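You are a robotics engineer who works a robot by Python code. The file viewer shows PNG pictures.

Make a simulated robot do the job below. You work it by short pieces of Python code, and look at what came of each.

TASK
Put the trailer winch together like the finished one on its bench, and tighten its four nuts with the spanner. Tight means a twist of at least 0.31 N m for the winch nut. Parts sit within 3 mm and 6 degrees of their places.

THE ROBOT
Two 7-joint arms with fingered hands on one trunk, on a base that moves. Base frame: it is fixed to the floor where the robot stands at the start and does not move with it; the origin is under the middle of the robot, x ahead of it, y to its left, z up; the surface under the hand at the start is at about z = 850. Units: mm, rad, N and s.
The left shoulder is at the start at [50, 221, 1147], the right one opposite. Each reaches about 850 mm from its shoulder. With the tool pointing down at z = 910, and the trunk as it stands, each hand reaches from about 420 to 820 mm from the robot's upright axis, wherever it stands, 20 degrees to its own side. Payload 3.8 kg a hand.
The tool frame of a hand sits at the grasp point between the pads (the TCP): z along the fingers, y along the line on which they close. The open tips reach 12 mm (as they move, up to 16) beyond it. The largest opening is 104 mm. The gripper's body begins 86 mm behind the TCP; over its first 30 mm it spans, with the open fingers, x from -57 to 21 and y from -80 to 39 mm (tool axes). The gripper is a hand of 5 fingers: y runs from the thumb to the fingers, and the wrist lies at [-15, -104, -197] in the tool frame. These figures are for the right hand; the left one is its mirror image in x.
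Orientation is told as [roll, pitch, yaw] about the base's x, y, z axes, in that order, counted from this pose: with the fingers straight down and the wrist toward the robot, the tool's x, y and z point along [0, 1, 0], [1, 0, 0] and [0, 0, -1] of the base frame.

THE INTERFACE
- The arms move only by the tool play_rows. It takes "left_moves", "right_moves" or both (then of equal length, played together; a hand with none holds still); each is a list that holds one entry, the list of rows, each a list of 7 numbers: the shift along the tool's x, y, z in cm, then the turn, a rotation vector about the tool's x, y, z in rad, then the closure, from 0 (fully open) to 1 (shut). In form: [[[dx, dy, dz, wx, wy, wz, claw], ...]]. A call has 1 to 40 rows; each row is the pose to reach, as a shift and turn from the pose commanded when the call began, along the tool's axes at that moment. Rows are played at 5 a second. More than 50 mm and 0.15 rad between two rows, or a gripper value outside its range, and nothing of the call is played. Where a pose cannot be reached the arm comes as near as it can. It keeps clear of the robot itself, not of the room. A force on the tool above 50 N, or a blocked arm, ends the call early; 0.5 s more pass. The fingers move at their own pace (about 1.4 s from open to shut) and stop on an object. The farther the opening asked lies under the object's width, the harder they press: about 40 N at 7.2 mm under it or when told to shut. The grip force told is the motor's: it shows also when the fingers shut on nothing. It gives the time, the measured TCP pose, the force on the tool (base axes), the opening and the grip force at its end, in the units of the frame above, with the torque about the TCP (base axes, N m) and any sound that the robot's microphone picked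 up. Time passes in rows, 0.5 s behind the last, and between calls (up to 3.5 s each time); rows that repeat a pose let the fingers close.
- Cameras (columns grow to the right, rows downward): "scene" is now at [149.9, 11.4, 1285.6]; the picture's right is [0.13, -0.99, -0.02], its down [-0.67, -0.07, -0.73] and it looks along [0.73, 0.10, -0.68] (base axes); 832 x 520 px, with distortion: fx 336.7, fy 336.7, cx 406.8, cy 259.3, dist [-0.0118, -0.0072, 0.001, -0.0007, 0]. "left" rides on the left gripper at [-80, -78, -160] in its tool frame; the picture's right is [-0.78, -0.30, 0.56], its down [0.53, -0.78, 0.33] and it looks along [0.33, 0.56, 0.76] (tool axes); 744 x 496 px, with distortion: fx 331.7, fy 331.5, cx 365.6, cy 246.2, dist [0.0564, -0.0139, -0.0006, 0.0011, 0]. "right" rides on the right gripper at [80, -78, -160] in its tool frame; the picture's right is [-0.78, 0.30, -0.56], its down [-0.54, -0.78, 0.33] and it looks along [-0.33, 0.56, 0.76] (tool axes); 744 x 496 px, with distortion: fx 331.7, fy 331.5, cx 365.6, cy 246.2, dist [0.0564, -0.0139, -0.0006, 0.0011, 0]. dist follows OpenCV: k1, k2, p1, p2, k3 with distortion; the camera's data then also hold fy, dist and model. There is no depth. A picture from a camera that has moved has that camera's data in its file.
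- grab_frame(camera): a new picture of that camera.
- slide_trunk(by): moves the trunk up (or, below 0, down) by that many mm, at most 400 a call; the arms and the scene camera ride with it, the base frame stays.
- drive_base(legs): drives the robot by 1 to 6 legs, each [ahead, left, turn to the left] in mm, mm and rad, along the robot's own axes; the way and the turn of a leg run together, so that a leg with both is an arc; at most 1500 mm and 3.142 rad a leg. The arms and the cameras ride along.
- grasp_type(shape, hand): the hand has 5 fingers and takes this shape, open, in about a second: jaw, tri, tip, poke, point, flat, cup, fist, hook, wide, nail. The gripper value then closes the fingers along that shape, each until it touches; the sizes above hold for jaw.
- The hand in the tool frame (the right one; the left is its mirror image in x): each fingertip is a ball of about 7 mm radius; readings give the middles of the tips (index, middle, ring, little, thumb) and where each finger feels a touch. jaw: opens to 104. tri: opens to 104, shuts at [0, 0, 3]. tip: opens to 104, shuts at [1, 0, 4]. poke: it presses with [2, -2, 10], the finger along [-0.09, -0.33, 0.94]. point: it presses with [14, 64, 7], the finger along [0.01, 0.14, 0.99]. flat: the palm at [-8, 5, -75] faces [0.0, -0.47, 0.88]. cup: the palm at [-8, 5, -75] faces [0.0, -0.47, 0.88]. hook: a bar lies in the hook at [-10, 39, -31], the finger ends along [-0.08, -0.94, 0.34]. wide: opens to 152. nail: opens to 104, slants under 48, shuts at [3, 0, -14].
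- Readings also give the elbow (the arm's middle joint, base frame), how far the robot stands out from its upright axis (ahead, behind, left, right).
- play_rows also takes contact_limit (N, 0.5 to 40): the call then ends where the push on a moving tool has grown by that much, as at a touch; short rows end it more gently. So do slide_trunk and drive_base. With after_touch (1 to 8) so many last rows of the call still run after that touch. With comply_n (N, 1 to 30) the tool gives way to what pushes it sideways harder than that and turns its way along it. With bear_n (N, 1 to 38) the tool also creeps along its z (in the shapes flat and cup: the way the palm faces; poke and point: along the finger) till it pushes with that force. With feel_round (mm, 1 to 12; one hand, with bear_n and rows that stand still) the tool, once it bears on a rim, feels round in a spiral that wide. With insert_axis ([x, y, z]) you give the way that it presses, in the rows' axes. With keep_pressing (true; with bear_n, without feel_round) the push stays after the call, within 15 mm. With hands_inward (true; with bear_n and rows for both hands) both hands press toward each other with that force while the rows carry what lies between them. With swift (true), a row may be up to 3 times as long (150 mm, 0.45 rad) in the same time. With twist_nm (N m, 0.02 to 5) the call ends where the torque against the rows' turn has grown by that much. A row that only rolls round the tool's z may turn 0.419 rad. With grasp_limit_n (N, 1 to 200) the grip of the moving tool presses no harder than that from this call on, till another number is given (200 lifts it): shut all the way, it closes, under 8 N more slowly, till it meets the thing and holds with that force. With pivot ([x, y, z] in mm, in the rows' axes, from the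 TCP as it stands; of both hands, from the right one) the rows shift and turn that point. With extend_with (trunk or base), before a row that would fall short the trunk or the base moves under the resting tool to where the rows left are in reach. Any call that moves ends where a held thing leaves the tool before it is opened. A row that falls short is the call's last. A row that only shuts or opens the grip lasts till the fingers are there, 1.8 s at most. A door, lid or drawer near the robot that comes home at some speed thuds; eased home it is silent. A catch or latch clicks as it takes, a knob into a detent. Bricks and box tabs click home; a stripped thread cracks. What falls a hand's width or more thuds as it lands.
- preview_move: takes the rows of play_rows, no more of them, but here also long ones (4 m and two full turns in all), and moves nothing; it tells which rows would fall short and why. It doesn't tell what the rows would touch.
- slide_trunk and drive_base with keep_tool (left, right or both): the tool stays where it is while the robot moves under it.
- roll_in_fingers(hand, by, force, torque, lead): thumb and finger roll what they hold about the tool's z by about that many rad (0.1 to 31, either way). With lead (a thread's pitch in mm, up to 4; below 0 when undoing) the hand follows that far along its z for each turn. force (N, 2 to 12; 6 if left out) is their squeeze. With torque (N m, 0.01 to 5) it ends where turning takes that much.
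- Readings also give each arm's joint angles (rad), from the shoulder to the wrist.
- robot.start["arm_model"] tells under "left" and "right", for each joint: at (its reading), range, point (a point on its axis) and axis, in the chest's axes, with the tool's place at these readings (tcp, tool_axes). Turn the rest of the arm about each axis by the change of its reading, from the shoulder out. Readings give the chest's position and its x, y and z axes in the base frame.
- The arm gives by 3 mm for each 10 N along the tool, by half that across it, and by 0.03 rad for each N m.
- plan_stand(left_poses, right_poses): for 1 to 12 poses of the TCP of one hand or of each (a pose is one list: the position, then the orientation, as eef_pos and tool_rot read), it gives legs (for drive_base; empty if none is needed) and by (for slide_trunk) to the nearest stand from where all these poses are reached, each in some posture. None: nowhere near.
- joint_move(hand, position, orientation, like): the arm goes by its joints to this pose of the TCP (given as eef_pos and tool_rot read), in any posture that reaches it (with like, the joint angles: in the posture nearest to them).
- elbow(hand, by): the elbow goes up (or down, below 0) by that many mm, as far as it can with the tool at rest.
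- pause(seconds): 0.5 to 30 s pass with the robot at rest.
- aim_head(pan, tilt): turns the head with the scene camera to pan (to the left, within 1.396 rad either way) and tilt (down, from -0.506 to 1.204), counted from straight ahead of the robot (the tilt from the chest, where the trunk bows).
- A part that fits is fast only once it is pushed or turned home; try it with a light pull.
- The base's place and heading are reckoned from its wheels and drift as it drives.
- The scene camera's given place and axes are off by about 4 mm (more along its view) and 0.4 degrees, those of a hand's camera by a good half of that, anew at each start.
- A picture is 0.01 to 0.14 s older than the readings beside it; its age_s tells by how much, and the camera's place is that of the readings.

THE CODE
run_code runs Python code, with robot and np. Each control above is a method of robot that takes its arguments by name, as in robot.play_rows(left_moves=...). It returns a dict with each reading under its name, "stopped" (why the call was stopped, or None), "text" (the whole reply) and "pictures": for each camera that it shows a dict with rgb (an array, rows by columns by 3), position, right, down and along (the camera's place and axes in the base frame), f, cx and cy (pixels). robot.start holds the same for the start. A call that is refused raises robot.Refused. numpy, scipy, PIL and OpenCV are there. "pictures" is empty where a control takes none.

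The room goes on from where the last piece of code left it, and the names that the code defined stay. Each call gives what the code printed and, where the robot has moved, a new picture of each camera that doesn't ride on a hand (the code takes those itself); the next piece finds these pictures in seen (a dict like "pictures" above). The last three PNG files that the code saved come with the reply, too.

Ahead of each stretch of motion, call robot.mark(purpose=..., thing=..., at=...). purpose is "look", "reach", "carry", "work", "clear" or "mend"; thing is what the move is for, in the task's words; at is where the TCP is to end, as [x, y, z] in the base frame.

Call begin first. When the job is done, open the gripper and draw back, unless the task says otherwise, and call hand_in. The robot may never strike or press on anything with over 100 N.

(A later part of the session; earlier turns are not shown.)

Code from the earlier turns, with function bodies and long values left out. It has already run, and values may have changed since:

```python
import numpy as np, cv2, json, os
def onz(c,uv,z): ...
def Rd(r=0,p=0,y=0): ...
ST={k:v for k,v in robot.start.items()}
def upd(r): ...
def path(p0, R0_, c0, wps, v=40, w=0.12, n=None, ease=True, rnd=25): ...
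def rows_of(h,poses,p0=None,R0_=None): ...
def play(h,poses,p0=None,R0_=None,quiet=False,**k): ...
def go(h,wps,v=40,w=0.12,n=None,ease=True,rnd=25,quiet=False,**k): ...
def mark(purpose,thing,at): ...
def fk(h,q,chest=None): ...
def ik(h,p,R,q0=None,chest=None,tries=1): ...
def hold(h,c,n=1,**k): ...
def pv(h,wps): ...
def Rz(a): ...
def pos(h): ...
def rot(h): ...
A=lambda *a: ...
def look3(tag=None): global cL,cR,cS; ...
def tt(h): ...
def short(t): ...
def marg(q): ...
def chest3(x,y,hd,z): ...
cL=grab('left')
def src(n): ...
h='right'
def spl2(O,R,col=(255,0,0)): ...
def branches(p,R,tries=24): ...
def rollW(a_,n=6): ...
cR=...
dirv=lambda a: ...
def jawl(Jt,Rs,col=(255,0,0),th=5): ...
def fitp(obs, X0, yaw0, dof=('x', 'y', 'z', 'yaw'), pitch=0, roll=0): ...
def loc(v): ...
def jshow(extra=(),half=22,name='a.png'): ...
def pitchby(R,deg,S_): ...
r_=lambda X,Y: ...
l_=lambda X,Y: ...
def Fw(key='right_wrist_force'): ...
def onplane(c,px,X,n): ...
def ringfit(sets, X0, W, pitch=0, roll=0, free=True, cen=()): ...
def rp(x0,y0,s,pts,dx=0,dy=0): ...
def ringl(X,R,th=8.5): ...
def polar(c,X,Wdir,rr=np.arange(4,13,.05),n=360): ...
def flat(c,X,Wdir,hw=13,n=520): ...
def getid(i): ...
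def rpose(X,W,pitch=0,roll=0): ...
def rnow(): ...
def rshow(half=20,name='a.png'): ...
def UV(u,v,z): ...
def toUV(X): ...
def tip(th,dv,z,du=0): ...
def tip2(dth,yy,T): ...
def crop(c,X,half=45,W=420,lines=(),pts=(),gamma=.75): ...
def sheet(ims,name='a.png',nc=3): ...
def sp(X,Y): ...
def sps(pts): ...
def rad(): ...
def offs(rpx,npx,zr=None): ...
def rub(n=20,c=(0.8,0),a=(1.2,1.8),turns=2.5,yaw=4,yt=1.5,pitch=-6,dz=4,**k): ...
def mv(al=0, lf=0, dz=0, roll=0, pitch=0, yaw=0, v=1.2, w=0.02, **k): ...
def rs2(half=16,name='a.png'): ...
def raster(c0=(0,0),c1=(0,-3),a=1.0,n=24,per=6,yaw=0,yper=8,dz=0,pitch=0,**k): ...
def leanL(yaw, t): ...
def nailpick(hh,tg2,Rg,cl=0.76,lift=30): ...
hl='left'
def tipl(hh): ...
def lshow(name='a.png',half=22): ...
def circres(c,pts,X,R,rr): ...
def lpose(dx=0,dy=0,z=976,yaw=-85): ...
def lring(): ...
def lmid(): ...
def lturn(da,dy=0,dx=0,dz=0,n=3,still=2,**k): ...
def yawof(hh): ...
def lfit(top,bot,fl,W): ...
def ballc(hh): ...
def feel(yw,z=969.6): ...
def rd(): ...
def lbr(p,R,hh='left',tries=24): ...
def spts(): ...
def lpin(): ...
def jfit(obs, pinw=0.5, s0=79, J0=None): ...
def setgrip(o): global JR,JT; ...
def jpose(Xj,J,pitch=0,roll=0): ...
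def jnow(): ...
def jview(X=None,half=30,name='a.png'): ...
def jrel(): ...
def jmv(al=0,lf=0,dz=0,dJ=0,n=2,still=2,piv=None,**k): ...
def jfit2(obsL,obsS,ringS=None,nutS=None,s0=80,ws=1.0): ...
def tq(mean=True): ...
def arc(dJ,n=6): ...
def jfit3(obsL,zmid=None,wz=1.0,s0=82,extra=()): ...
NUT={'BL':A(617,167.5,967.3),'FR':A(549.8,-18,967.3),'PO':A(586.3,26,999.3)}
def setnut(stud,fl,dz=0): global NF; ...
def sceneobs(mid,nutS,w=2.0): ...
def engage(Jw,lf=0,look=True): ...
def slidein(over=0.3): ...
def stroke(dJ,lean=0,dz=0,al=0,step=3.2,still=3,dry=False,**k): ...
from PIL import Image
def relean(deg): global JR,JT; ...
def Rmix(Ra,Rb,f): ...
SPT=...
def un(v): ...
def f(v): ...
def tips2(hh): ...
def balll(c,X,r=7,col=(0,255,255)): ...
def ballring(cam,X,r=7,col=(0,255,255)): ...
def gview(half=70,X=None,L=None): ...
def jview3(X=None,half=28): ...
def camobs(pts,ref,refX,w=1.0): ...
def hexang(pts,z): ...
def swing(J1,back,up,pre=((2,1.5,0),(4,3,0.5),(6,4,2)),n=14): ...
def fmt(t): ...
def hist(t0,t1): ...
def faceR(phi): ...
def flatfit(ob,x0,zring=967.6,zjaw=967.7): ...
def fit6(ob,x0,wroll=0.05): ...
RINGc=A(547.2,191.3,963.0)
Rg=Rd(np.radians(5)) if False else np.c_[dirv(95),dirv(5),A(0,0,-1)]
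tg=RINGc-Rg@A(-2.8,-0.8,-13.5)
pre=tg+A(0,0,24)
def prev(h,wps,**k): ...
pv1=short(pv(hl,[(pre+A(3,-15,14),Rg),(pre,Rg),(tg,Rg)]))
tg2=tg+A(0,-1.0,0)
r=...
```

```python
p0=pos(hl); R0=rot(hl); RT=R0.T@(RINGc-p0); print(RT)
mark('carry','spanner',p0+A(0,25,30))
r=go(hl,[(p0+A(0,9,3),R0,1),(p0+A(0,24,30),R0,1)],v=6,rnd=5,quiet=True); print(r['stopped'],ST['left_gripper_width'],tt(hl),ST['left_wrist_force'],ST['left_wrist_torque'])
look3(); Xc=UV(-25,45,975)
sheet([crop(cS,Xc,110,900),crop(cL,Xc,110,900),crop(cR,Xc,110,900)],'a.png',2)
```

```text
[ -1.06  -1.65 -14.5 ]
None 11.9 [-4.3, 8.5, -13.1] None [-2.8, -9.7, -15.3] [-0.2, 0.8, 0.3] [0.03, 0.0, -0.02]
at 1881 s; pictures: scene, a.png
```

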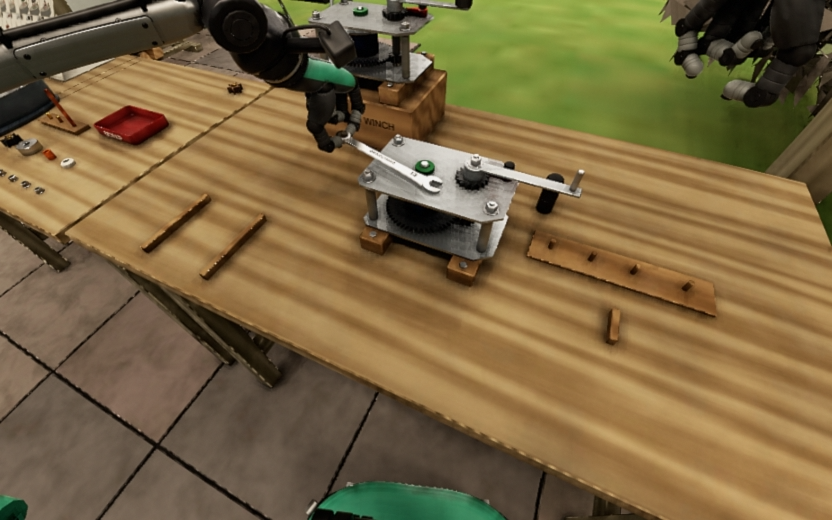

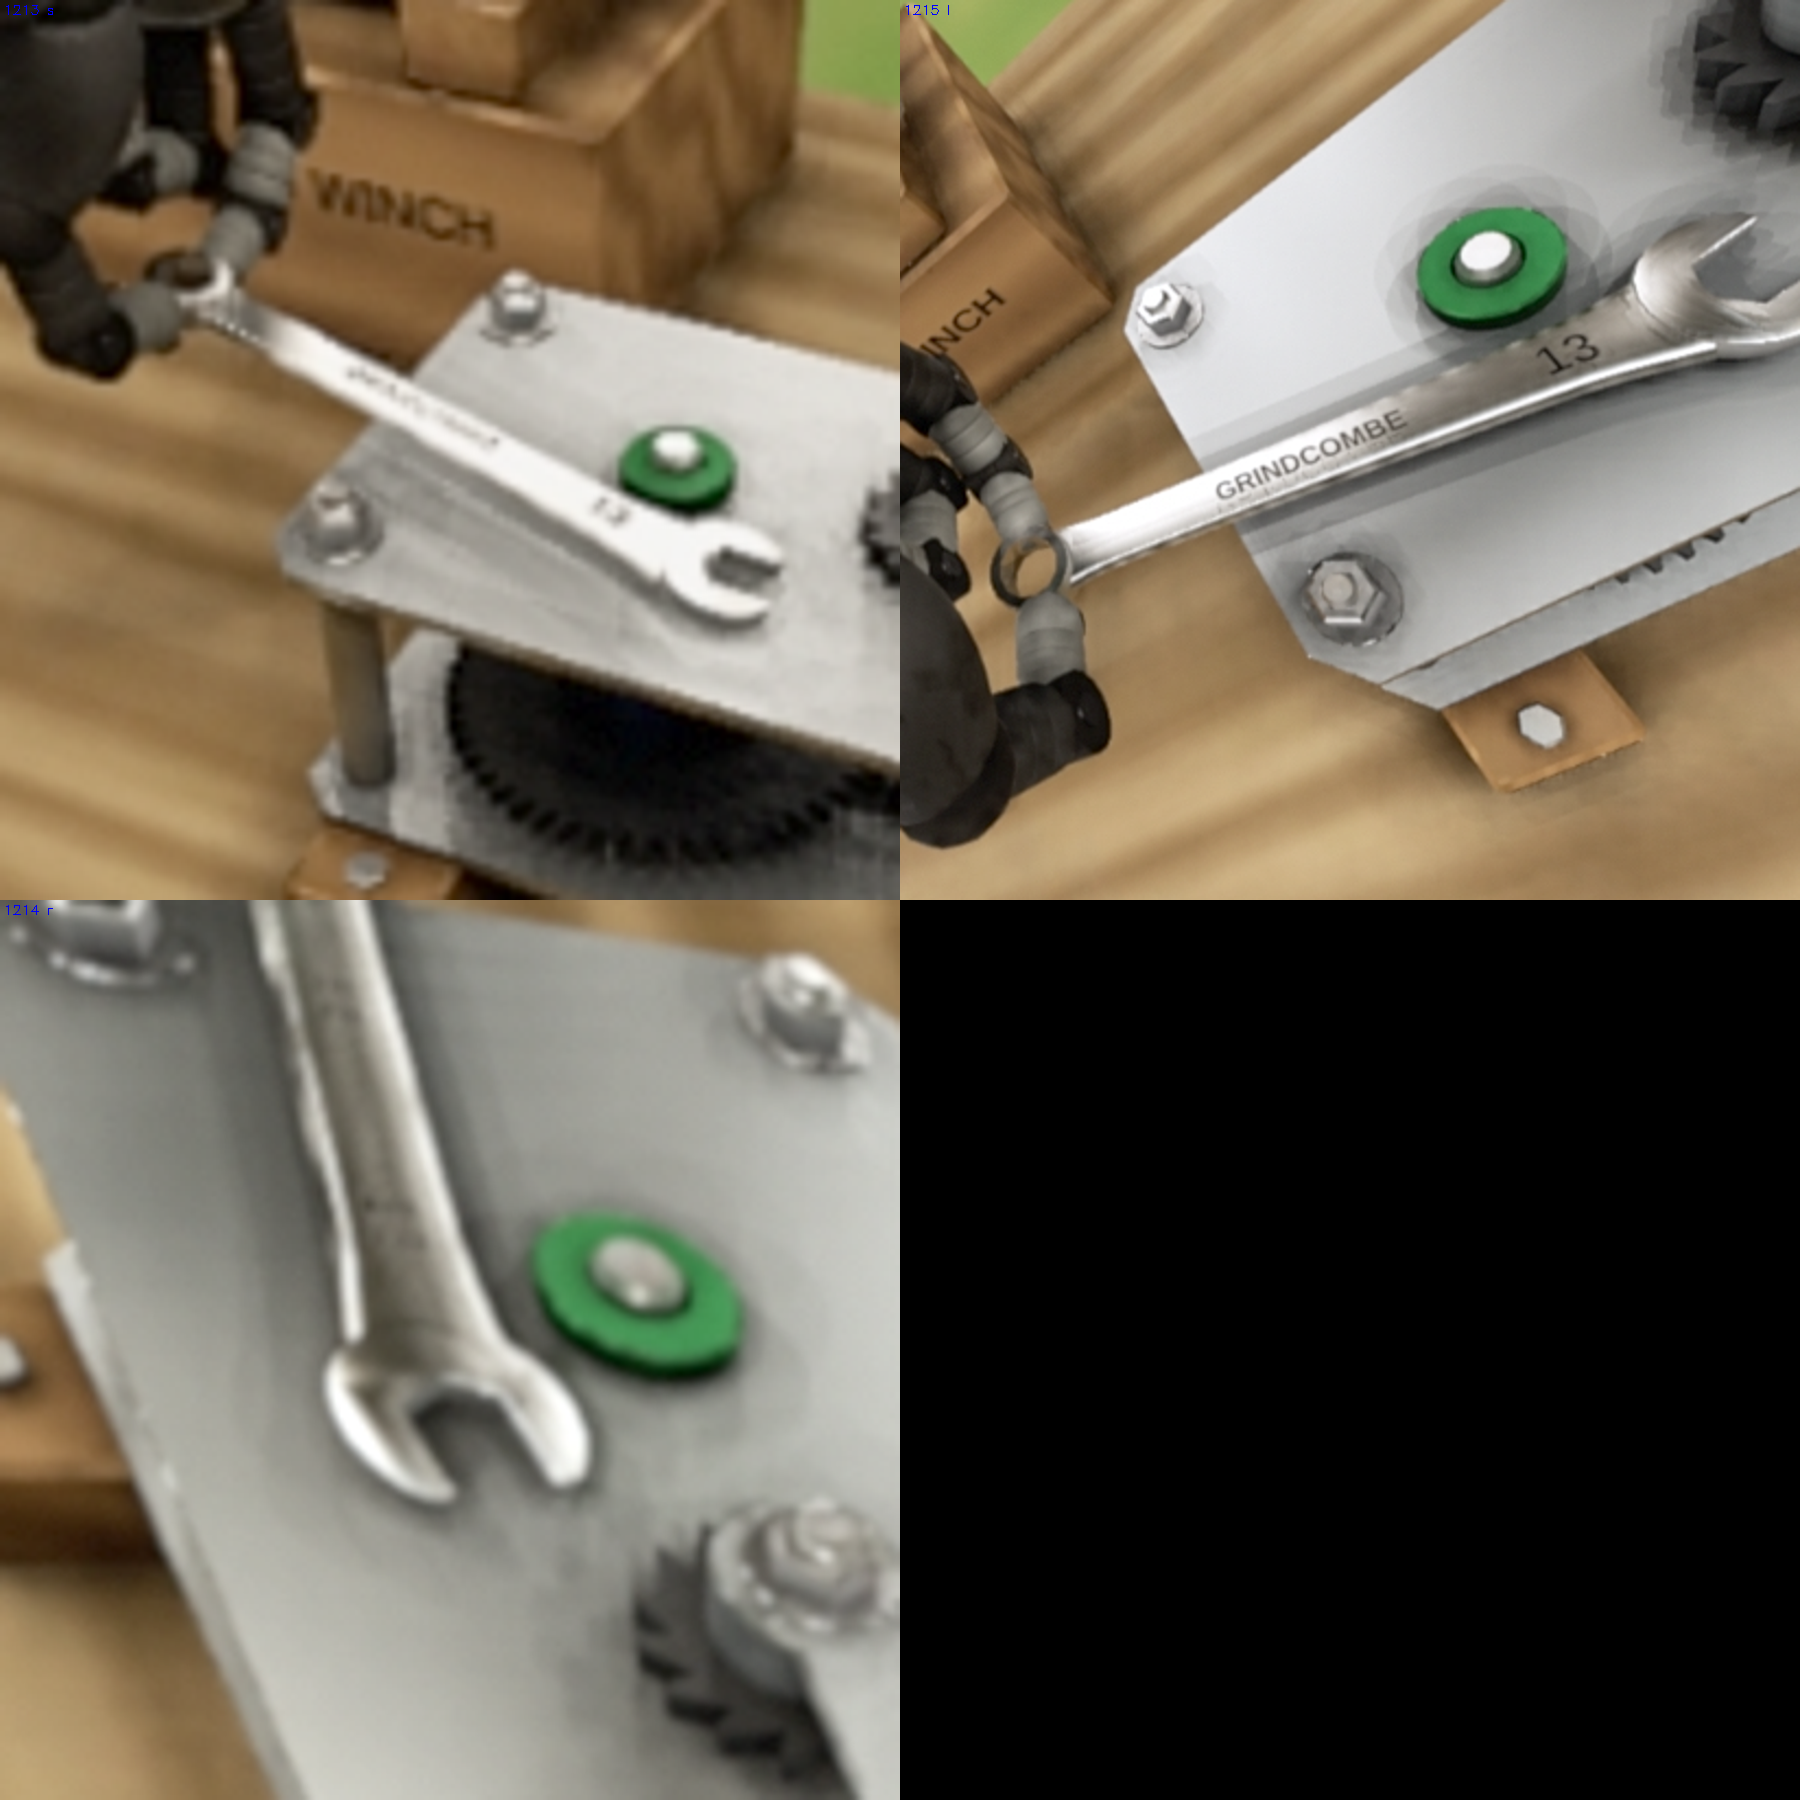

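```python
ringnow=pos(hl)+rot(hl)@RT; jaw0=toUV(onz(*sp(745,570),966)); print(toUV(ringnow),jaw0,toUV(onz(*sp(485,1425),966)))
th0=-96.0; th1=-56.0; j0=A(-28.5,-28.5,0); j1=A(-15,-31,0); R0=rot(hl)
def lead(f,hz,fj=None):
    th=th0+(th1-th0)*f; j=j0+(j1-j0)*(f if fj is None else fj); ln_=np.sqrt(152.8**2-(hz-964.6)**2); q=j-ln_*dirv(th+1.0)
    R=Rz(np.radians(th-th0))@R0; return UV(q[0],q[1],hz)-R@RT,R
print(lead(0,993)[0]-pos(hl))
wps=[(*lead(0.25,994,0.1),1),(*lead(0.5,994,0.4),1),(*lead(0.78,992,0.75),1),(*lead(0.97,982,0.97),1),(*lead(1,966),1)]
rows=path(pos(hl),R0,1,wps,9,0.05,None,True,8); pv1=short(pv(hl,[(a_,b_) for a_,b_,c_ in rows])); print(len(rows),pv1)
if pv1.startswith('every'):
    mark('carry','spanner',rows[-1][0])
    r=play(hl,rows,quiet=True); print(r['stopped'],ST['left_gripper_width'],tt(hl),ST['left_wrist_force'])
    look3(); Xc=UV(-55,30,965)
    sheet([crop(cS,Xc,110,900),crop(cL,Xc,110,900),crop(cR,Xc,110,900)],'a.png',2)
```

```text
[-16.8 121.2 995.1] [-26.9 -28.5 966. ] [-29.5 -25.4 966. ]
[ 1.41 -0.   -2.09]
18 every row is in reach
None 11.9 [-3.6, 7.7, -12.6] None [-4.6, -10.4, -15.1] [0.1, 0.2, -0.3]
at 1885 s; pictures: scene, a.png
```

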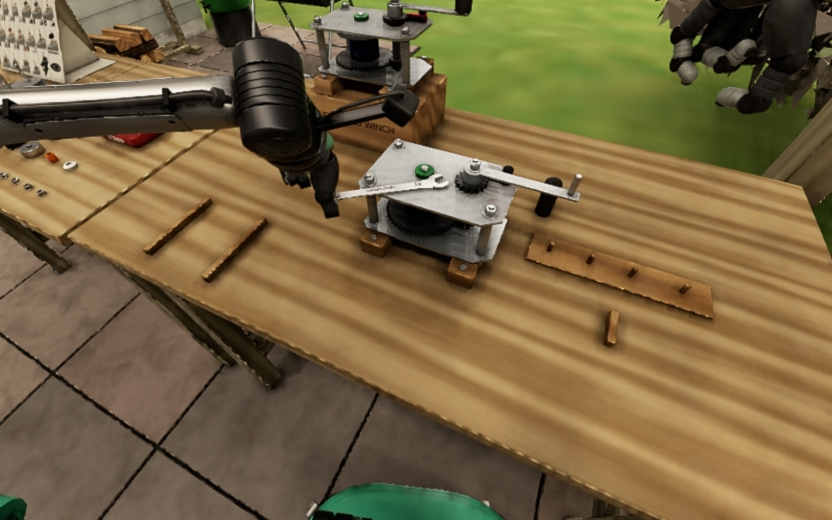

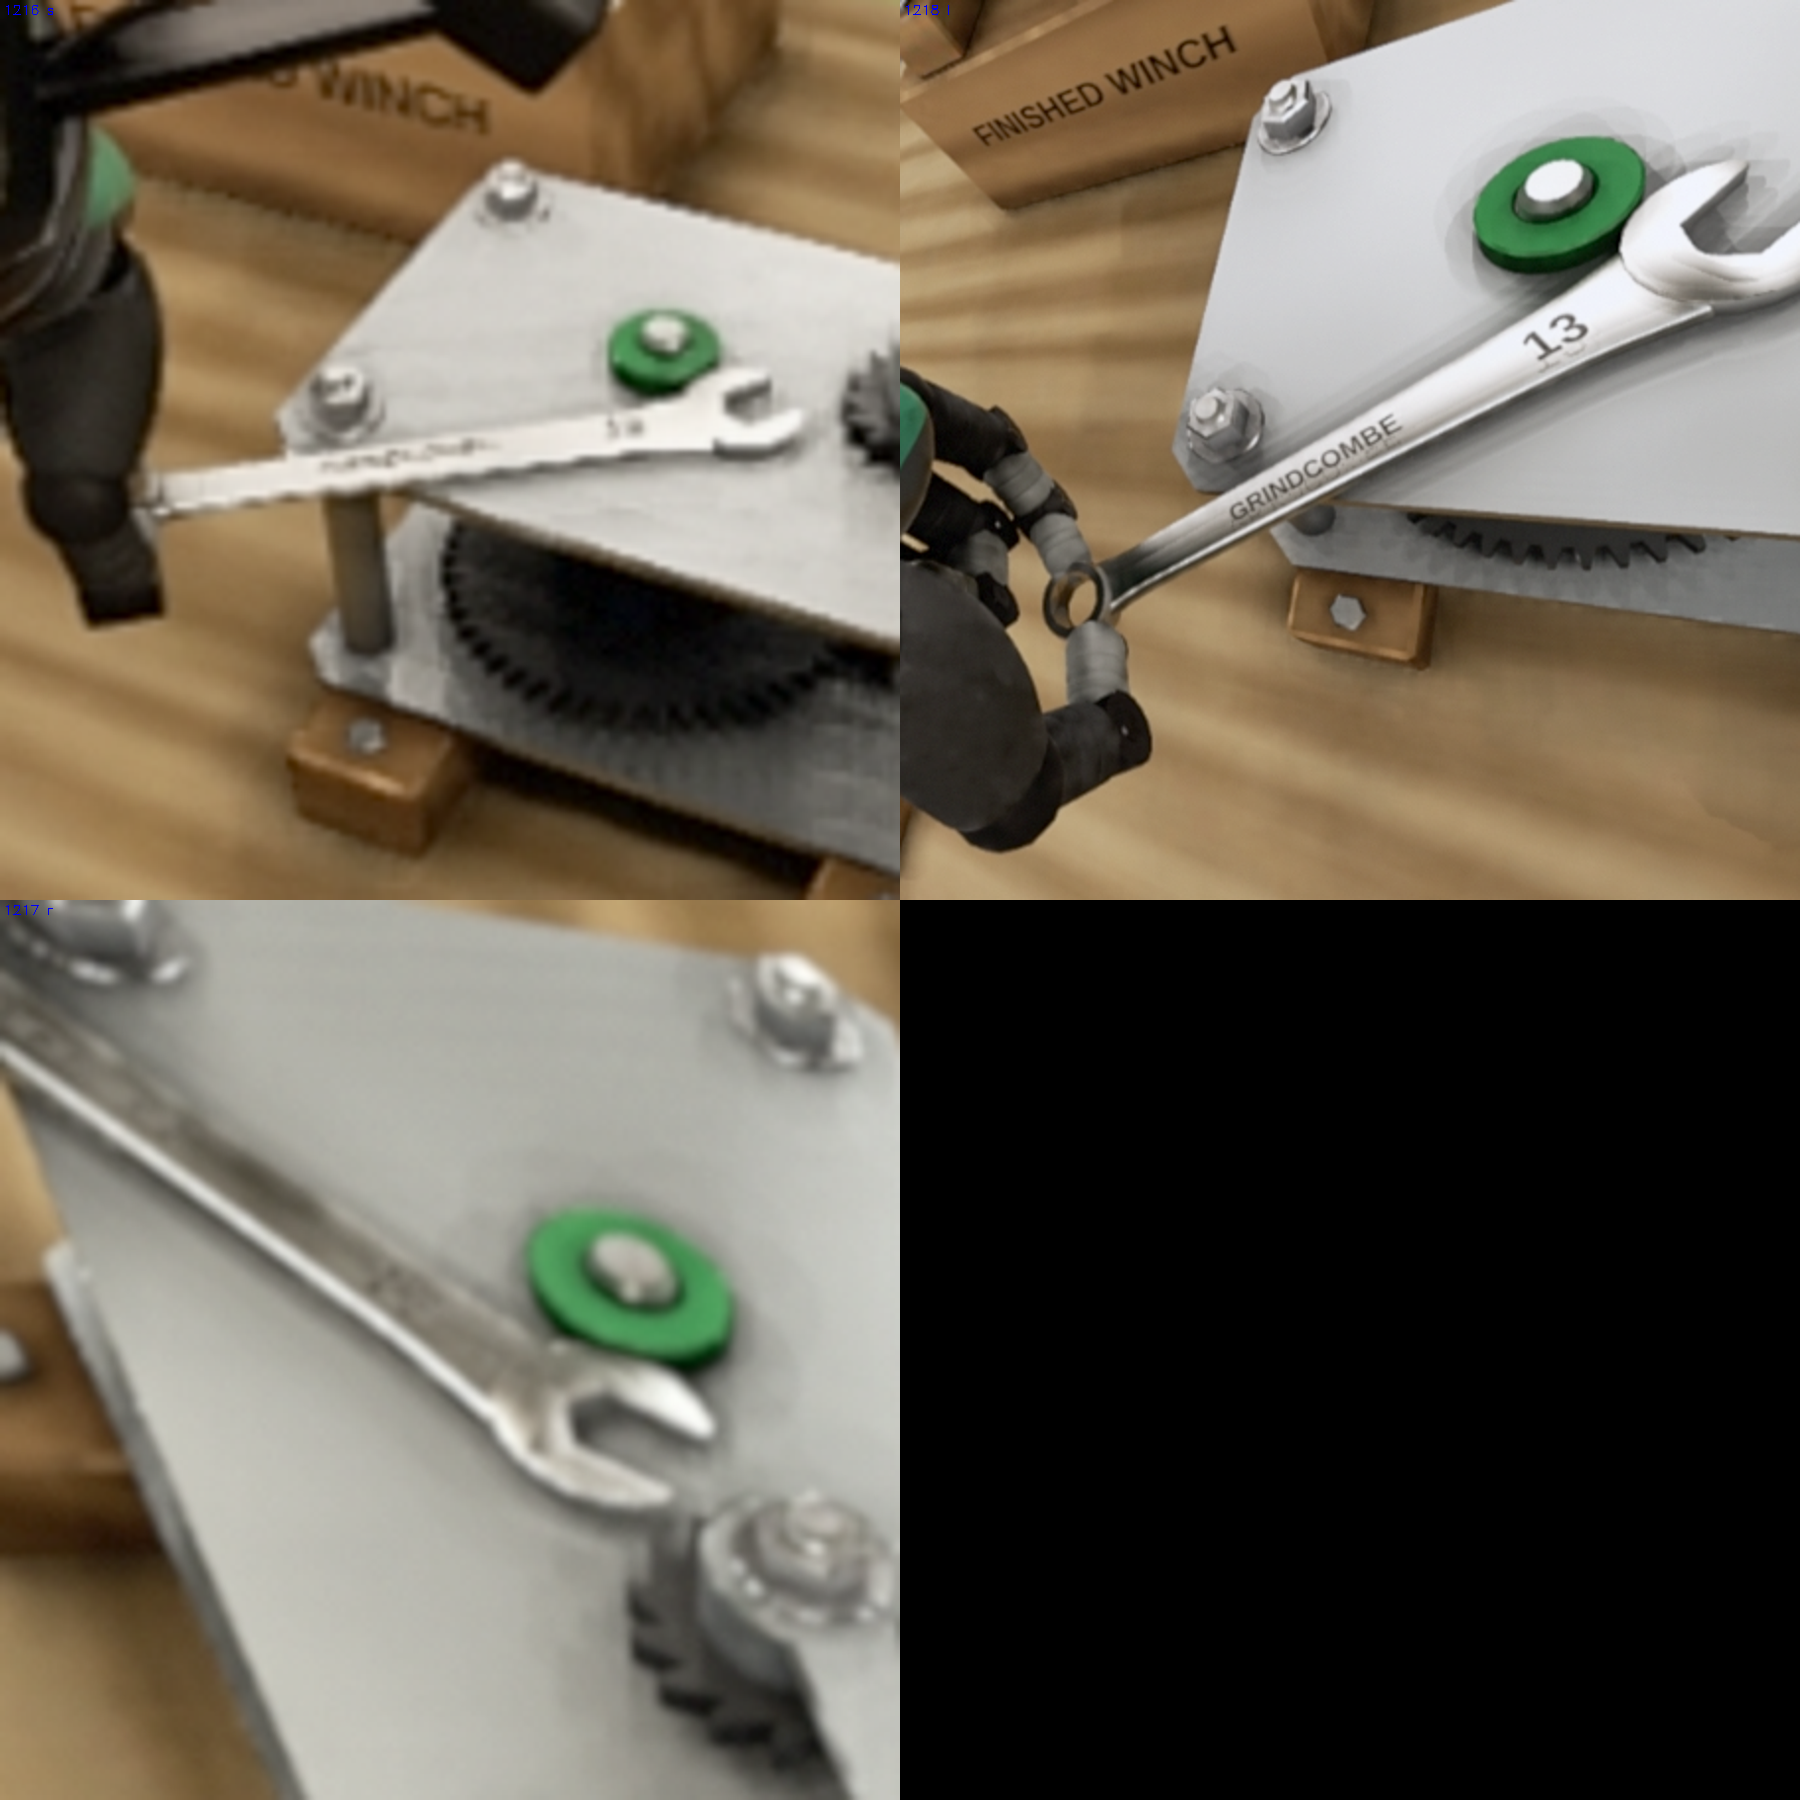

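```python
obL=[(*sp(x,y),SPT[n],1) for x,y,n in [(1747,163,'tipL'),(1680,226,'inL'),(1700,250,'throat'),(1760,253,'inR')]]+[(*sp(1073,598),A(0,0,0),1.5)]
obR=[(*sp(x,y),SPT[n],0.6) for x,y,n in [(712,1438,'tipL'),(613,1394,'inL'),(574,1408,'throat'),(578,1450,'inR'),(670,1492,'tipR')]]
obS=[(*sp(x+6,y+1),SPT[n],1) for x,y,n in [(770,377,'tipL'),(728,393,'inL'),(803,410,'tipR'),(755,424,'inR')]]
Os,Rs=fit6(obL+obR+obS,[465,178,970,-49,0,0],wroll=0.2)
print('CoM',toUV(Os+Rs@A(79,0,-4)),'edge',toUV(onz(*sp(1500,512),961.5)),toUV(onz(*sp(1750,531),961.5)),toUV(onz(*sp(1198,490),961.5)),toUV(onz(*sp(1174,452),961.5)),'FL',toUV(onz(*sp(1208,408),973.3)))
print('ring by hand',toUV(pos(hl)+rot(hl)@RT))
```

```text
[465.6 179.5 965.5 -48.1   1.   -0.7] [ 0.2  0.7 -0.2 -1.8  0.1  1.2  0.4 -0.3  0.1  0.  -0.3 -0.1  0.7 -0.1  0.  -0.   0.2 -0.3  0.4 -0.1 -0.4  0.4 -1.2  0.3 -1.2  0.  -1.1  0.4 -0.1] ring [-100.3   95.4  965.5] jaw [-11.  -28.8 964. ]
CoM [-55.3  30.3 963. ] edge [-66.5   1.6 961.5] [-66.9 -31.8 961.5] [-66.1  67.5 961.5] [-55.7  77.2 961.5] FL [-48.2  63.1 973.3]
ring by hand [-101.8   94.   965.2]
at 1885 s; pictures: none, as the robot has not moved
```

```python
p0=pos(hl); R0=rot(hl); mark('clear','spanner',p0+A(0,0,45))
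p1=p0+A(0,0,-1.2)
r=play(hl,[(p1,R0,1),(p1,R0,0.66)],quiet=True); print(ST['left_gripper_width'],ST['left_wrist_force'])
look3(); Image.fromarray(cL['rgb']).save('c.png')
Xc=UV(-75,60,965); sheet([crop(cS,Xc,70,900,spl2(Os,Rs)),crop(cL,Xc,70,900,spl2(Os,Rs))],'a.png',2)
```

```text
34.7 [-0.7, -0.5, 0.0]
at 1886 s; pictures: scene, c.png, a.png
```

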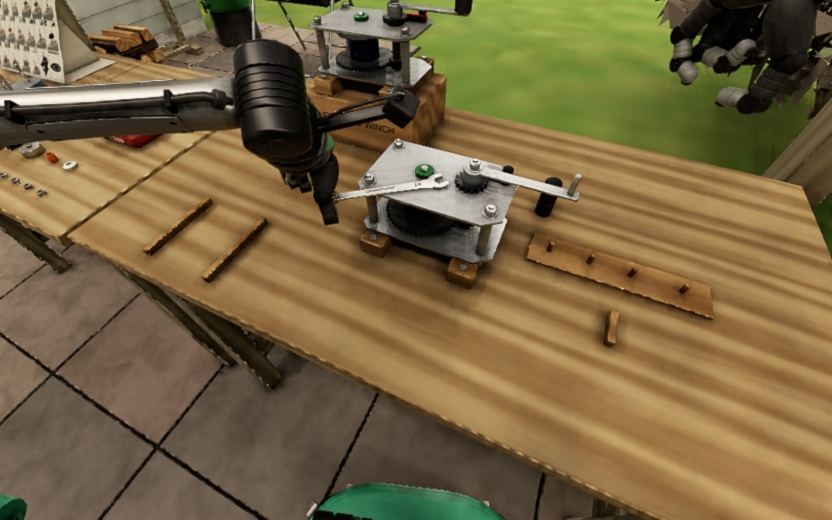

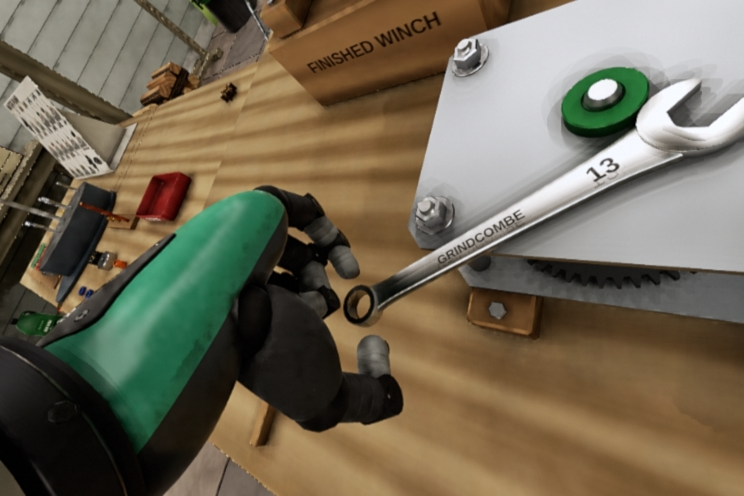

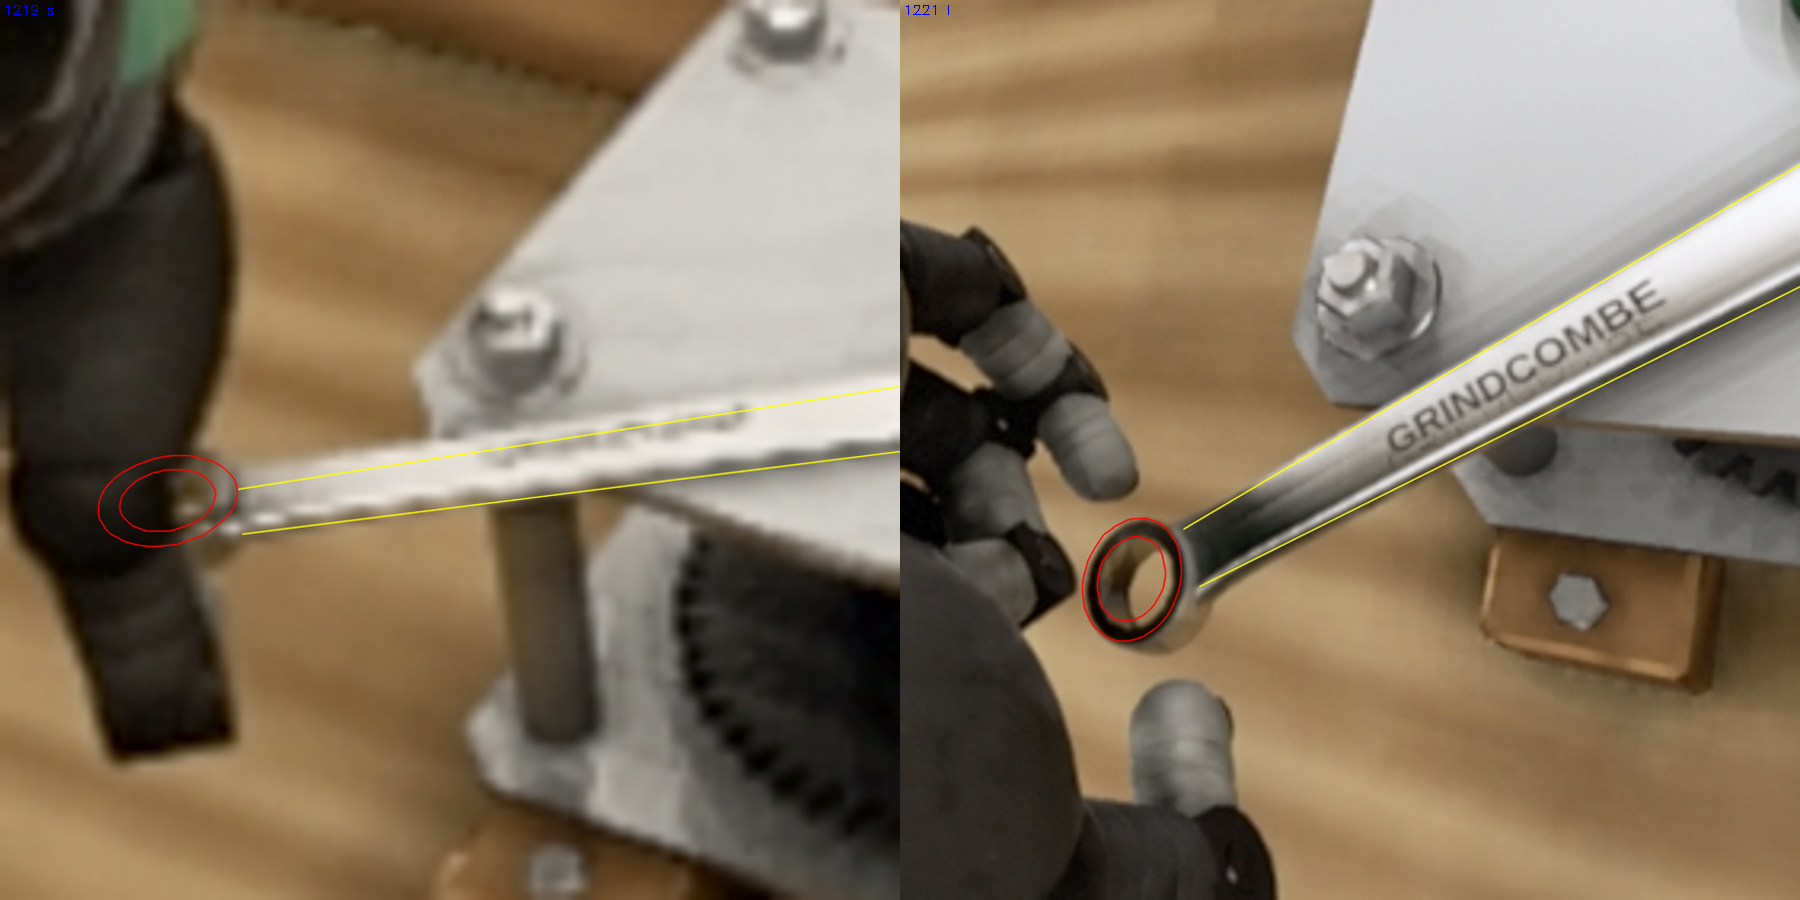

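```python
mark('clear','spanner',pos(hl)+A(0,0,135))
r=upd(robot.slide_trunk(by=1279-ST['chest position'][2])); print(r['stopped'],ST['chest position'],pos('left'),pos('right'))
ch=chest3(89,-164,25.65,1279)
GF=Os+Rs@A(33,0,-4.3); PH=42.0
def bq(p,R): 
    return {k:(np.round(v,2).tolist(),round(float(marg(v).min()),2)) for k,v in branches(p,R).items()}
print('now',ST['right_joint angles'])
print('pick',bq(GF,faceR(PH)))
for nm,J_ in (('PO',-18),('PO',-70),('FR',2),('FR',-58),('FR',62)): print(nm,J_,bq(NUT[nm]-120*dirv(J_),faceR(J_+90)))
```

```text
None [87.6, -172.5, 1278.2] [ 464.8   181.25 1078.9 ] [ 638.62 -169.36 1242.2 ]
now [1.555, 1.101, -1.031, 1.852, -1.705, 1.459, -2.752]
pick {'+pN': ([1.65, -0.05, -2.25, 1.67, -2.7, 1.09, 2.09], 0.17), '+0P': ([0.13, -0.18, -0.76, 1.67, 2.65, 1.04, 0.52], 0.22), '-nN': ([0.73, 0.17, -1.34, 1.67, -0.12, -1.24, -1.97], 0.57), '-nP': ([0.96, 0.2, -1.57, 1.67, 0.02, -1.25, -1.75], 0.6)}
PO -18 {'+0N': ([0.31, 0.56, -0.83, 2.14, -2.73, 0.95, 0.24], 0.13), '-pP': ([-0.1, -0.01, -0.4, 2.14, 0.31, -1.18, 2.71], 0.29), '-nP': ([1.32, 0.76, -1.85, 2.14, 0.24, -0.7, -1.95], 0.37)}
PO -70 {'+pN': ([1.5, -0.02, -1.98, 1.49, -2.59, 1.38, 1.94], 0.27), '+pP': ([0.48, -0.16, -0.91, 1.49, 2.62, 1.39, 1.01], 0.24), '+0P': ([0.45, -0.18, -0.88, 1.49, 2.59, 1.38, 0.99], 0.22), '-nN': ([0.81, 0.01, -1.25, 1.49, -0.16, -1.51, -1.81], 0.42)}
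FR 2 {'+0N': ([-0.29, 0.02, -0.1, 2.22, -2.36, 1.4, -0.99], 0.29), '+pP': ([1.77, 0.89, -2.49, 2.22, 2.63, 0.23, 1.79], 0.07), '-nP': ([1.27, 1.1, -1.95, 2.22, 0.63, -0.26, -2.7], 0.29), '-pP': ([0.05, 0.87, -0.62, 2.22, 1.03, -0.75, 2.71], 0.29), '+nN': ([-0.29, -0.11, -0.05, 2.22, -2.43, 1.48, -1.08], 0.29)}
FR -58 {'+pN': ([1.7, 0.01, -2.28, 1.87, -2.65, 1.29, 2.25], 0.21), '+0P': ([0.09, -0.01, -0.84, 1.87, 2.57, 1.22, 0.75], 0.3), '-nN': ([0.38, 0.19, -1.1, 1.87, -0.38, -1.36, -2.1], 0.59), '-nP': ([1.05, 0.3, -1.7, 1.87, 0.05, -1.47, -1.51], 0.54)}
FR 62 {'+nN': ([1.42, 0.87, -1.93, 1.38, -0.64, 1.35, -2.04], 0.64), '-pP': ([0.68, 0.75, -0.78, 1.38, 1.85, -1.73, 1.36], 0.28), '-0N': ([1.71, -0.35, 2.41, 1.38, -1.83, -1.75, 0.06], 0.05)}
at 1888 s; pictures: scene
```

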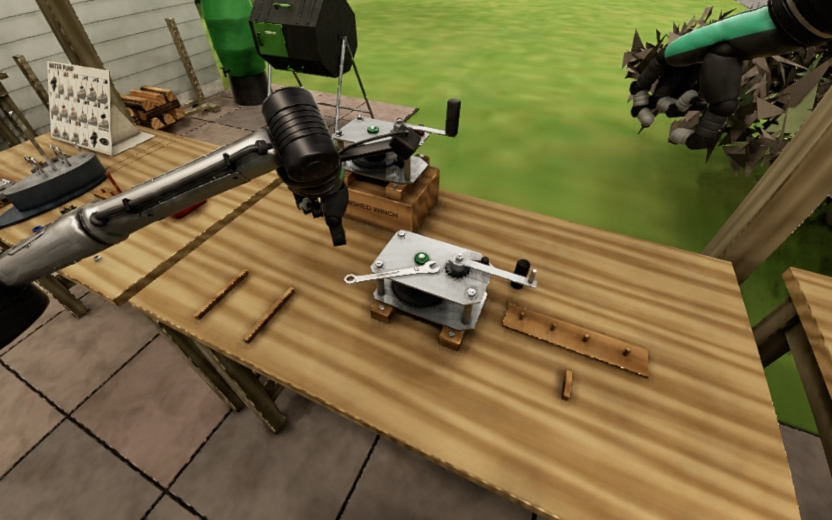

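```python
def nR(y): return np.c_[dirv(y+90),dirv(y),A(0,0,-1)]
pO=A(590,158,1075); RO=nR(-10); print(short(pv(hl,[(pO,RO)])))
camO=pO+RO@A(-80,-78,-160)
RF_=faceR(PH); pE=GF-75*dirv(PH)+A(0,0,45)
qE=ik(h,pE,RF_,q0=[0.96,0.2,-1.57,1.67,0.02,-1.25,-1.75],chest=ch); print(qE)
q0=np.array(ST['right_joint angles'])
for f_ in np.linspace(0,1,11):
    p_,R_,x_=fk(h,q0+(qE[1]-q0)*f_,ch); pts=[p_,p_+R_@A(80,-78,-160),p_+R_@A(-15,-104,-197),p_+R_@A(0,40,-80)]
    print(round(f_,1),p_.round(),R_[:,2].round(2),'cam',pts[1].round(),'wrist',pts[2].round(),'dLcam',round(min(np.linalg.norm(q-camO) for q in pts)))
```

```text
every row is in reach
(np.float64(0.00018670156304991239), array([ 0.95,  0.29, -1.58,  2.01,  0.01, -1.49, -1.73]))
0.0 [ 640. -165. 1245.] [ 0.  0. -1.] cam [ 528. -164. 1405.] wrist [ 577. -250. 1442.] dLcam 294
0.1 [ 590.  -65. 1229.] [-0.19  0.27 -0.94] cam [ 511. -123. 1398.] wrist [ 575. -207. 1400.] dLcam 182
0.2 [ 530.   15. 1233.] [-0.44  0.48 -0.76] cam [ 500.  -93. 1393.] wrist [ 564. -168. 1357.] dLcam 84
0.3 [ 480.   72. 1254.] [-0.64  0.62 -0.45] cam [ 499.  -71. 1386.] wrist [ 547. -133. 1315.] dLcam 34
0.4 [ 453.  111. 1278.] [-0.71  0.7  -0.08] cam [ 506.  -55. 1367.] wrist [ 522. -102. 1274.] dLcam 65
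0.5 [ 451.  138. 1290.] [-0.61  0.74  0.28] cam [ 516.  -42. 1333.] wrist [ 491.  -75. 1236.] dLcam 42
0.6 [ 466.  156. 1276.] [-0.36  0.77  0.53] cam [ 518.  -32. 1283.] wrist [ 455.  -54. 1201.] dLcam 39
0.7 [ 483.  166. 1233.] [-0.03  0.79  0.61] cam [ 505.  -28. 1223.] wrist [ 414.  -37. 1170.] dLcam 75
0.8 [ 488.  163. 1163.] [0.31 0.8  0.51] cam [ 474.  -31. 1163.] wrist [ 370.  -26. 1145.] dLcam 101
0.9 [ 471.  144. 1082.] [0.58 0.76 0.29] cam [ 425.  -43. 1115.] wrist [ 324.  -19. 1125.] dLcam 163
1.0 [ 432.  105. 1007.] [0.74 0.67 0.  ] cam [ 367.  -62. 1085.] wrist [ 276.  -16. 1111.] dLcam 238
at 1888 s; pictures: scene
```

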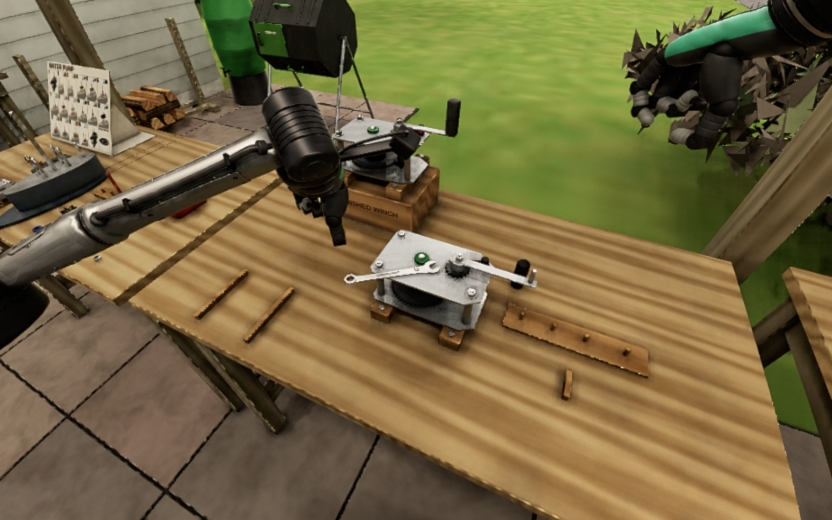

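```python
Lpts=[camO,pO,pO+RO@A(0,-50,-10),pO+RO@A(15,-104,-197),pO+RO@A(0,-50,-100),A(330,230,1300)]
for pE,ph in [(A(450,-20,1060),50),(A(470,-60,1070),55),(A(450,20,1030),48)]:
    qE=ik(h,pE,faceR(ph),q0=[0.96,0.2,-1.57,1.67,0.02,-1.25,-1.75],chest=ch); print(pE,qE[0].round(1),qE[1].round(2),marg(qE[1]).min().round(2))
    o_=[]
    for f_ in np.linspace(0,1,11):
        p_,R_,x_=fk(h,q0+(qE[1]-q0)*f_,ch); pts=[p_,p_+R_@A(0,60,0),p_+R_@A(0,-60,0),p_+R_@A(80,-78,-160),p_+R_@A(-15,-104,-197),p_+R_@A(0,40,-80)]
        o_.append((p_.round().tolist(),round(min(np.linalg.norm(q-l_) for q in pts for l_ in Lpts))))
    print(o_)
```

```text
[ 450.  -20. 1060.] 1.6 [ 1.08  0.86 -1.6   2.51  0.13 -1.32 -1.8 ] 0.0
[([640.0, -165.0, 1245.0], 283), ([584.0, -83.0, 1229.0], 178), ([519.0, -21.0, 1233.0], 86), ([463.0, 21.0, 1252.0], 35), ([429.0, 47.0, 1278.0], 55), ([421.0, 62.0, 1297.0], 67), ([434.0, 69.0, 1296.0], 49), ([456.0, 68.0, 1267.0], 10), ([473.0, 56.0, 1210.0], 51), ([473.0, 29.0, 1135.0], 97), ([451.0, -19.0, 1059.0], 168)]
[ 470.  -60. 1070.] 25.1 [ 1.2   1.1  -1.67  2.51  0.23 -1.   -1.89] 0.0
[([640.0, -165.0, 1245.0], 283), ([587.0, -98.0, 1228.0], 191), ([529.0, -45.0, 1227.0], 112), ([478.0, -8.0, 1240.0], 57), ([446.0, 16.0, 1261.0], 43), ([438.0, 31.0, 1277.0], 43), ([449.0, 38.0, 1278.0], 29), ([472.0, 38.0, 1254.0], 32), ([494.0, 26.0, 1205.0], 73), ([501.0, -0.0, 1135.0], 114), ([486.0, -44.0, 1058.0], 180)]
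[ 450.   20. 1030.] 0.0 [ 0.98  0.68 -1.58  2.35  0.05 -1.36 -1.8 ] 0.17
[([640.0, -165.0, 1245.0], 283), ([587.0, -78.0, 1227.0], 176), ([524.0, -10.0, 1229.0], 82), ([471.0, 37.0, 1247.0], 24), ([440.0, 67.0, 1271.0], 46), ([434.0, 85.0, 1287.0], 52), ([448.0, 96.0, 1281.0], 37), ([469.0, 98.0, 1247.0], 33), ([482.0, 89.0, 1185.0], 51), ([477.0, 64.0, 1108.0], 89), ([450.0, 20.0, 1030.0], 170)]
at 1888 s; pictures: none, as the robot has not moved
```

```python
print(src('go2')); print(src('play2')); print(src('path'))
pE=GF-70*dirv(PH)+A(0,0,12)
wr=[(A(560,-150,1160),faceR(135),0.6),(A(455,10,1050),faceR(88),0.65),(pE,faceR(PH),0.65)]
print(short(pv(h,[(a_,b_) for a_,b_,c_ in wr])))
rows=path(pos(h),rot(h),0,wr,32,0.13,None,True,40); print(len(rows))
q=np.array(ST['right_joint angles'])
for a_,b_,c_ in rows[::3]+rows[-1:]:
    e_,q=ik(h,a_,b_,q0=q,chest=ch); print(a_.round(),round(e_,1),q.round(2),(a_+b_@A(0,45,-70)).round())
```

```text
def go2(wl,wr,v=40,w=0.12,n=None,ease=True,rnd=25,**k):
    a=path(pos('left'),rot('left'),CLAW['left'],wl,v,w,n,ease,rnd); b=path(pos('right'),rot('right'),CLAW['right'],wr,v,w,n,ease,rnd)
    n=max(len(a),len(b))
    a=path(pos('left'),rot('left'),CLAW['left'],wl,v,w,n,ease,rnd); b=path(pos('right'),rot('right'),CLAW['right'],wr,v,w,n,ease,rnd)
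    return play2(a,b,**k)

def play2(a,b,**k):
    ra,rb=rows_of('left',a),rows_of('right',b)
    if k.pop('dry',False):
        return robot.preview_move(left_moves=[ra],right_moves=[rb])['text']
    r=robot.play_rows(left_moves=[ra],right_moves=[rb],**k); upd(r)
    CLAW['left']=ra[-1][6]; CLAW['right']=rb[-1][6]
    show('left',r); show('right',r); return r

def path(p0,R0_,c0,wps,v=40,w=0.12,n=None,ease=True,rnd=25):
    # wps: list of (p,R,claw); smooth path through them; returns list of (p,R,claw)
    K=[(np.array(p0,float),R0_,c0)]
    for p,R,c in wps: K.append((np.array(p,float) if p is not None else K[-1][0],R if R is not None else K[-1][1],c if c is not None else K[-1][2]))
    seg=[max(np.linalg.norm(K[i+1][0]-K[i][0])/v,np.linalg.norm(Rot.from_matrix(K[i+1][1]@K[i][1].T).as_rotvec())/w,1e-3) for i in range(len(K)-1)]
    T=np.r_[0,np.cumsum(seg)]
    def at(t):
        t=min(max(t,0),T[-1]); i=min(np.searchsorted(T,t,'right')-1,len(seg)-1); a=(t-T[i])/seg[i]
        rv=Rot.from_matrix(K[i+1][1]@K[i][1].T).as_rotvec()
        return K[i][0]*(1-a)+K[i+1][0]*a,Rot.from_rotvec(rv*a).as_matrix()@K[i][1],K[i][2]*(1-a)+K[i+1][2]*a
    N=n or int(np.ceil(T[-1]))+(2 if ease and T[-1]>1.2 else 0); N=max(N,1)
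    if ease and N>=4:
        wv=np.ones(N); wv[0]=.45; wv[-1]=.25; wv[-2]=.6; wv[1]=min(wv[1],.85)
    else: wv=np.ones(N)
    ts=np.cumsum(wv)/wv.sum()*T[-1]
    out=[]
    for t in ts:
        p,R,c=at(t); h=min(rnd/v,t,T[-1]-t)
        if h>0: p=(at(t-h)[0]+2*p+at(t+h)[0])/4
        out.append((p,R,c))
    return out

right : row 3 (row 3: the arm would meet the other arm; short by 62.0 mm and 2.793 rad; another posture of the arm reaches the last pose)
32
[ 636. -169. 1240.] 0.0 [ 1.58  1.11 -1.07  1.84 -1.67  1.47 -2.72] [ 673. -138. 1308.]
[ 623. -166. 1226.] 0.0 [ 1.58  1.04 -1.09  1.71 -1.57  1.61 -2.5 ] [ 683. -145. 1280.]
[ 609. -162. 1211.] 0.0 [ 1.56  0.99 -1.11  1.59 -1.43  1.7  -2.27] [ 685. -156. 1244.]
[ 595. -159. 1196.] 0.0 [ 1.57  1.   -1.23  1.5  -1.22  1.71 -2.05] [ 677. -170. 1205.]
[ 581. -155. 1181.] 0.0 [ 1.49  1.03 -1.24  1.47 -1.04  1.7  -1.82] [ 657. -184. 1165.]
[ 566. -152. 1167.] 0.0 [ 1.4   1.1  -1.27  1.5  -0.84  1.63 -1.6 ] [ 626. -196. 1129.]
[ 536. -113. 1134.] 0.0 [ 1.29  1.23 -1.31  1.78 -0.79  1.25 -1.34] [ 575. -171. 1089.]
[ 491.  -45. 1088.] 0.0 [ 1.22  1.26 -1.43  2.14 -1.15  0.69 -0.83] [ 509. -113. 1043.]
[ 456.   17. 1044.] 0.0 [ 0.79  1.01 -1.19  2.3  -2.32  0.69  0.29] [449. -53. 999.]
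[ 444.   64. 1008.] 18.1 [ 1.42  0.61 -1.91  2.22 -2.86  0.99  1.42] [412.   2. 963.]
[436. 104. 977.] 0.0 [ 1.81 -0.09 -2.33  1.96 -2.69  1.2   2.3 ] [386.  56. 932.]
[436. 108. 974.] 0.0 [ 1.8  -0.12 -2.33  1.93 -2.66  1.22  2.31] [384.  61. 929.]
at 1888 s; pictures: scene
```

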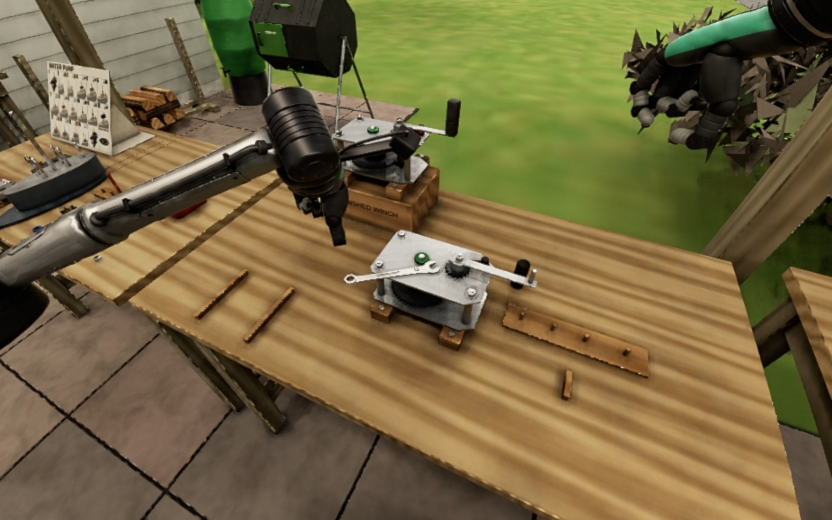

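```python
def jsim(q0,q1,Lp):
    dm=1e9; zm=1e9; ps=[]
    for f_ in np.linspace(0,1,21):
        p_,R_,x_=fk(h,q0+(q1-q0)*f_,ch); pts=[p_,p_+R_@A(0,35,0),p_+R_@A(0,-35,0),p_+R_@A(80,-78,-160),p_+R_@A(-15,-104,-197),p_+R_@A(0,40,-80)]
        dm=min(dm,min(np.linalg.norm(q-l_) for q in pts for l_ in Lp)); zm=min(zm,min([q[2] for q in pts if q[0]>480]+[2000])); ps.append(p_.round().tolist())
    return round(dm),round(zm),ps[::4]
def Lp_(pO,RO): return [pO+RO@A(*v) for v in [(-80,-78,-160),(0,0,0),(0,-50,-10),(15,-104,-197),(0,-50,-100),(60,-230,-230)]]
for pO_,y_ in [(A(590,158,1075),-10),(A(560,300,1079),-10),(A(520,310,1079),-20)]:
    print('left',pO_,short(pv(hl,[(pO_,nR(y_))])))
    for pE,ph in [(A(440,40,1030),70),(A(436,100,1005),45)]:
        e_,q1=ik(h,pE,faceR(ph),q0=[1.3,0.7,-1.85,2.1,0.24,-0.7,-1.95],chest=ch); print('  ',ph,round(e_,1),q1.round(2),jsim(q0,q1,Lp_(pO_,nR(y_))))
```

```text
left [ 590.  158. 1075.] every row is in reach
   70 0.0 [ 1.33  0.82 -1.84  2.33  0.23 -0.85 -1.91] (47, 1144, [[640.0, -165.0, 1245.0], [525.0, -34.0, 1221.0], [432.0, 39.0, 1245.0], [419.0, 79.0, 1254.0], [447.0, 91.0, 1179.0], [440.0, 40.0, 1030.0]])
   45 0.0 [ 1.15  0.33 -1.74  2.04  0.12 -1.42 -1.59] (24, 1090, [[640.0, -165.0, 1245.0], [525.0, 12.0, 1236.0], [443.0, 107.0, 1279.0], [451.0, 158.0, 1275.0], [474.0, 167.0, 1162.0], [436.0, 100.0, 1005.0]])
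left [ 560.  300. 1079.] every row is in reach
   70 0.0 [ 1.33  0.82 -1.84  2.33  0.23 -0.85 -1.91] (130, 1144, [[640.0, -165.0, 1245.0], [525.0, -34.0, 1221.0], [432.0, 39.0, 1245.0], [419.0, 79.0, 1254.0], [447.0, 91.0, 1179.0], [440.0, 40.0, 1030.0]])
   45 0.0 [ 1.15  0.33 -1.74  2.04  0.12 -1.42 -1.59] (51, 1090, [[640.0, -165.0, 1245.0], [525.0, 12.0, 1236.0], [443.0, 107.0, 1279.0], [451.0, 158.0, 1275.0], [474.0, 167.0, 1162.0], [436.0, 100.0, 1005.0]])
left [ 520.  310. 1079.] every row is in reach
   70 0.0 [ 1.33  0.82 -1.84  2.33  0.23 -0.85 -1.91] (156, 1144, [[640.0, -165.0, 1245.0], [525.0, -34.0, 1221.0], [432.0, 39.0, 1245.0], [419.0, 79.0, 1254.0], [447.0, 91.0, 1179.0], [440.0, 40.0, 1030.0]])
   45 0.0 [ 1.15  0.33 -1.74  2.04  0.12 -1.42 -1.59] (97, 1090, [[640.0, -165.0, 1245.0], [525.0, 12.0, 1236.0], [443.0, 107.0, 1279.0], [451.0, 158.0, 1275.0], [474.0, 167.0, 1162.0], [436.0, 100.0, 1005.0]])
at 1888 s; pictures: scene
```

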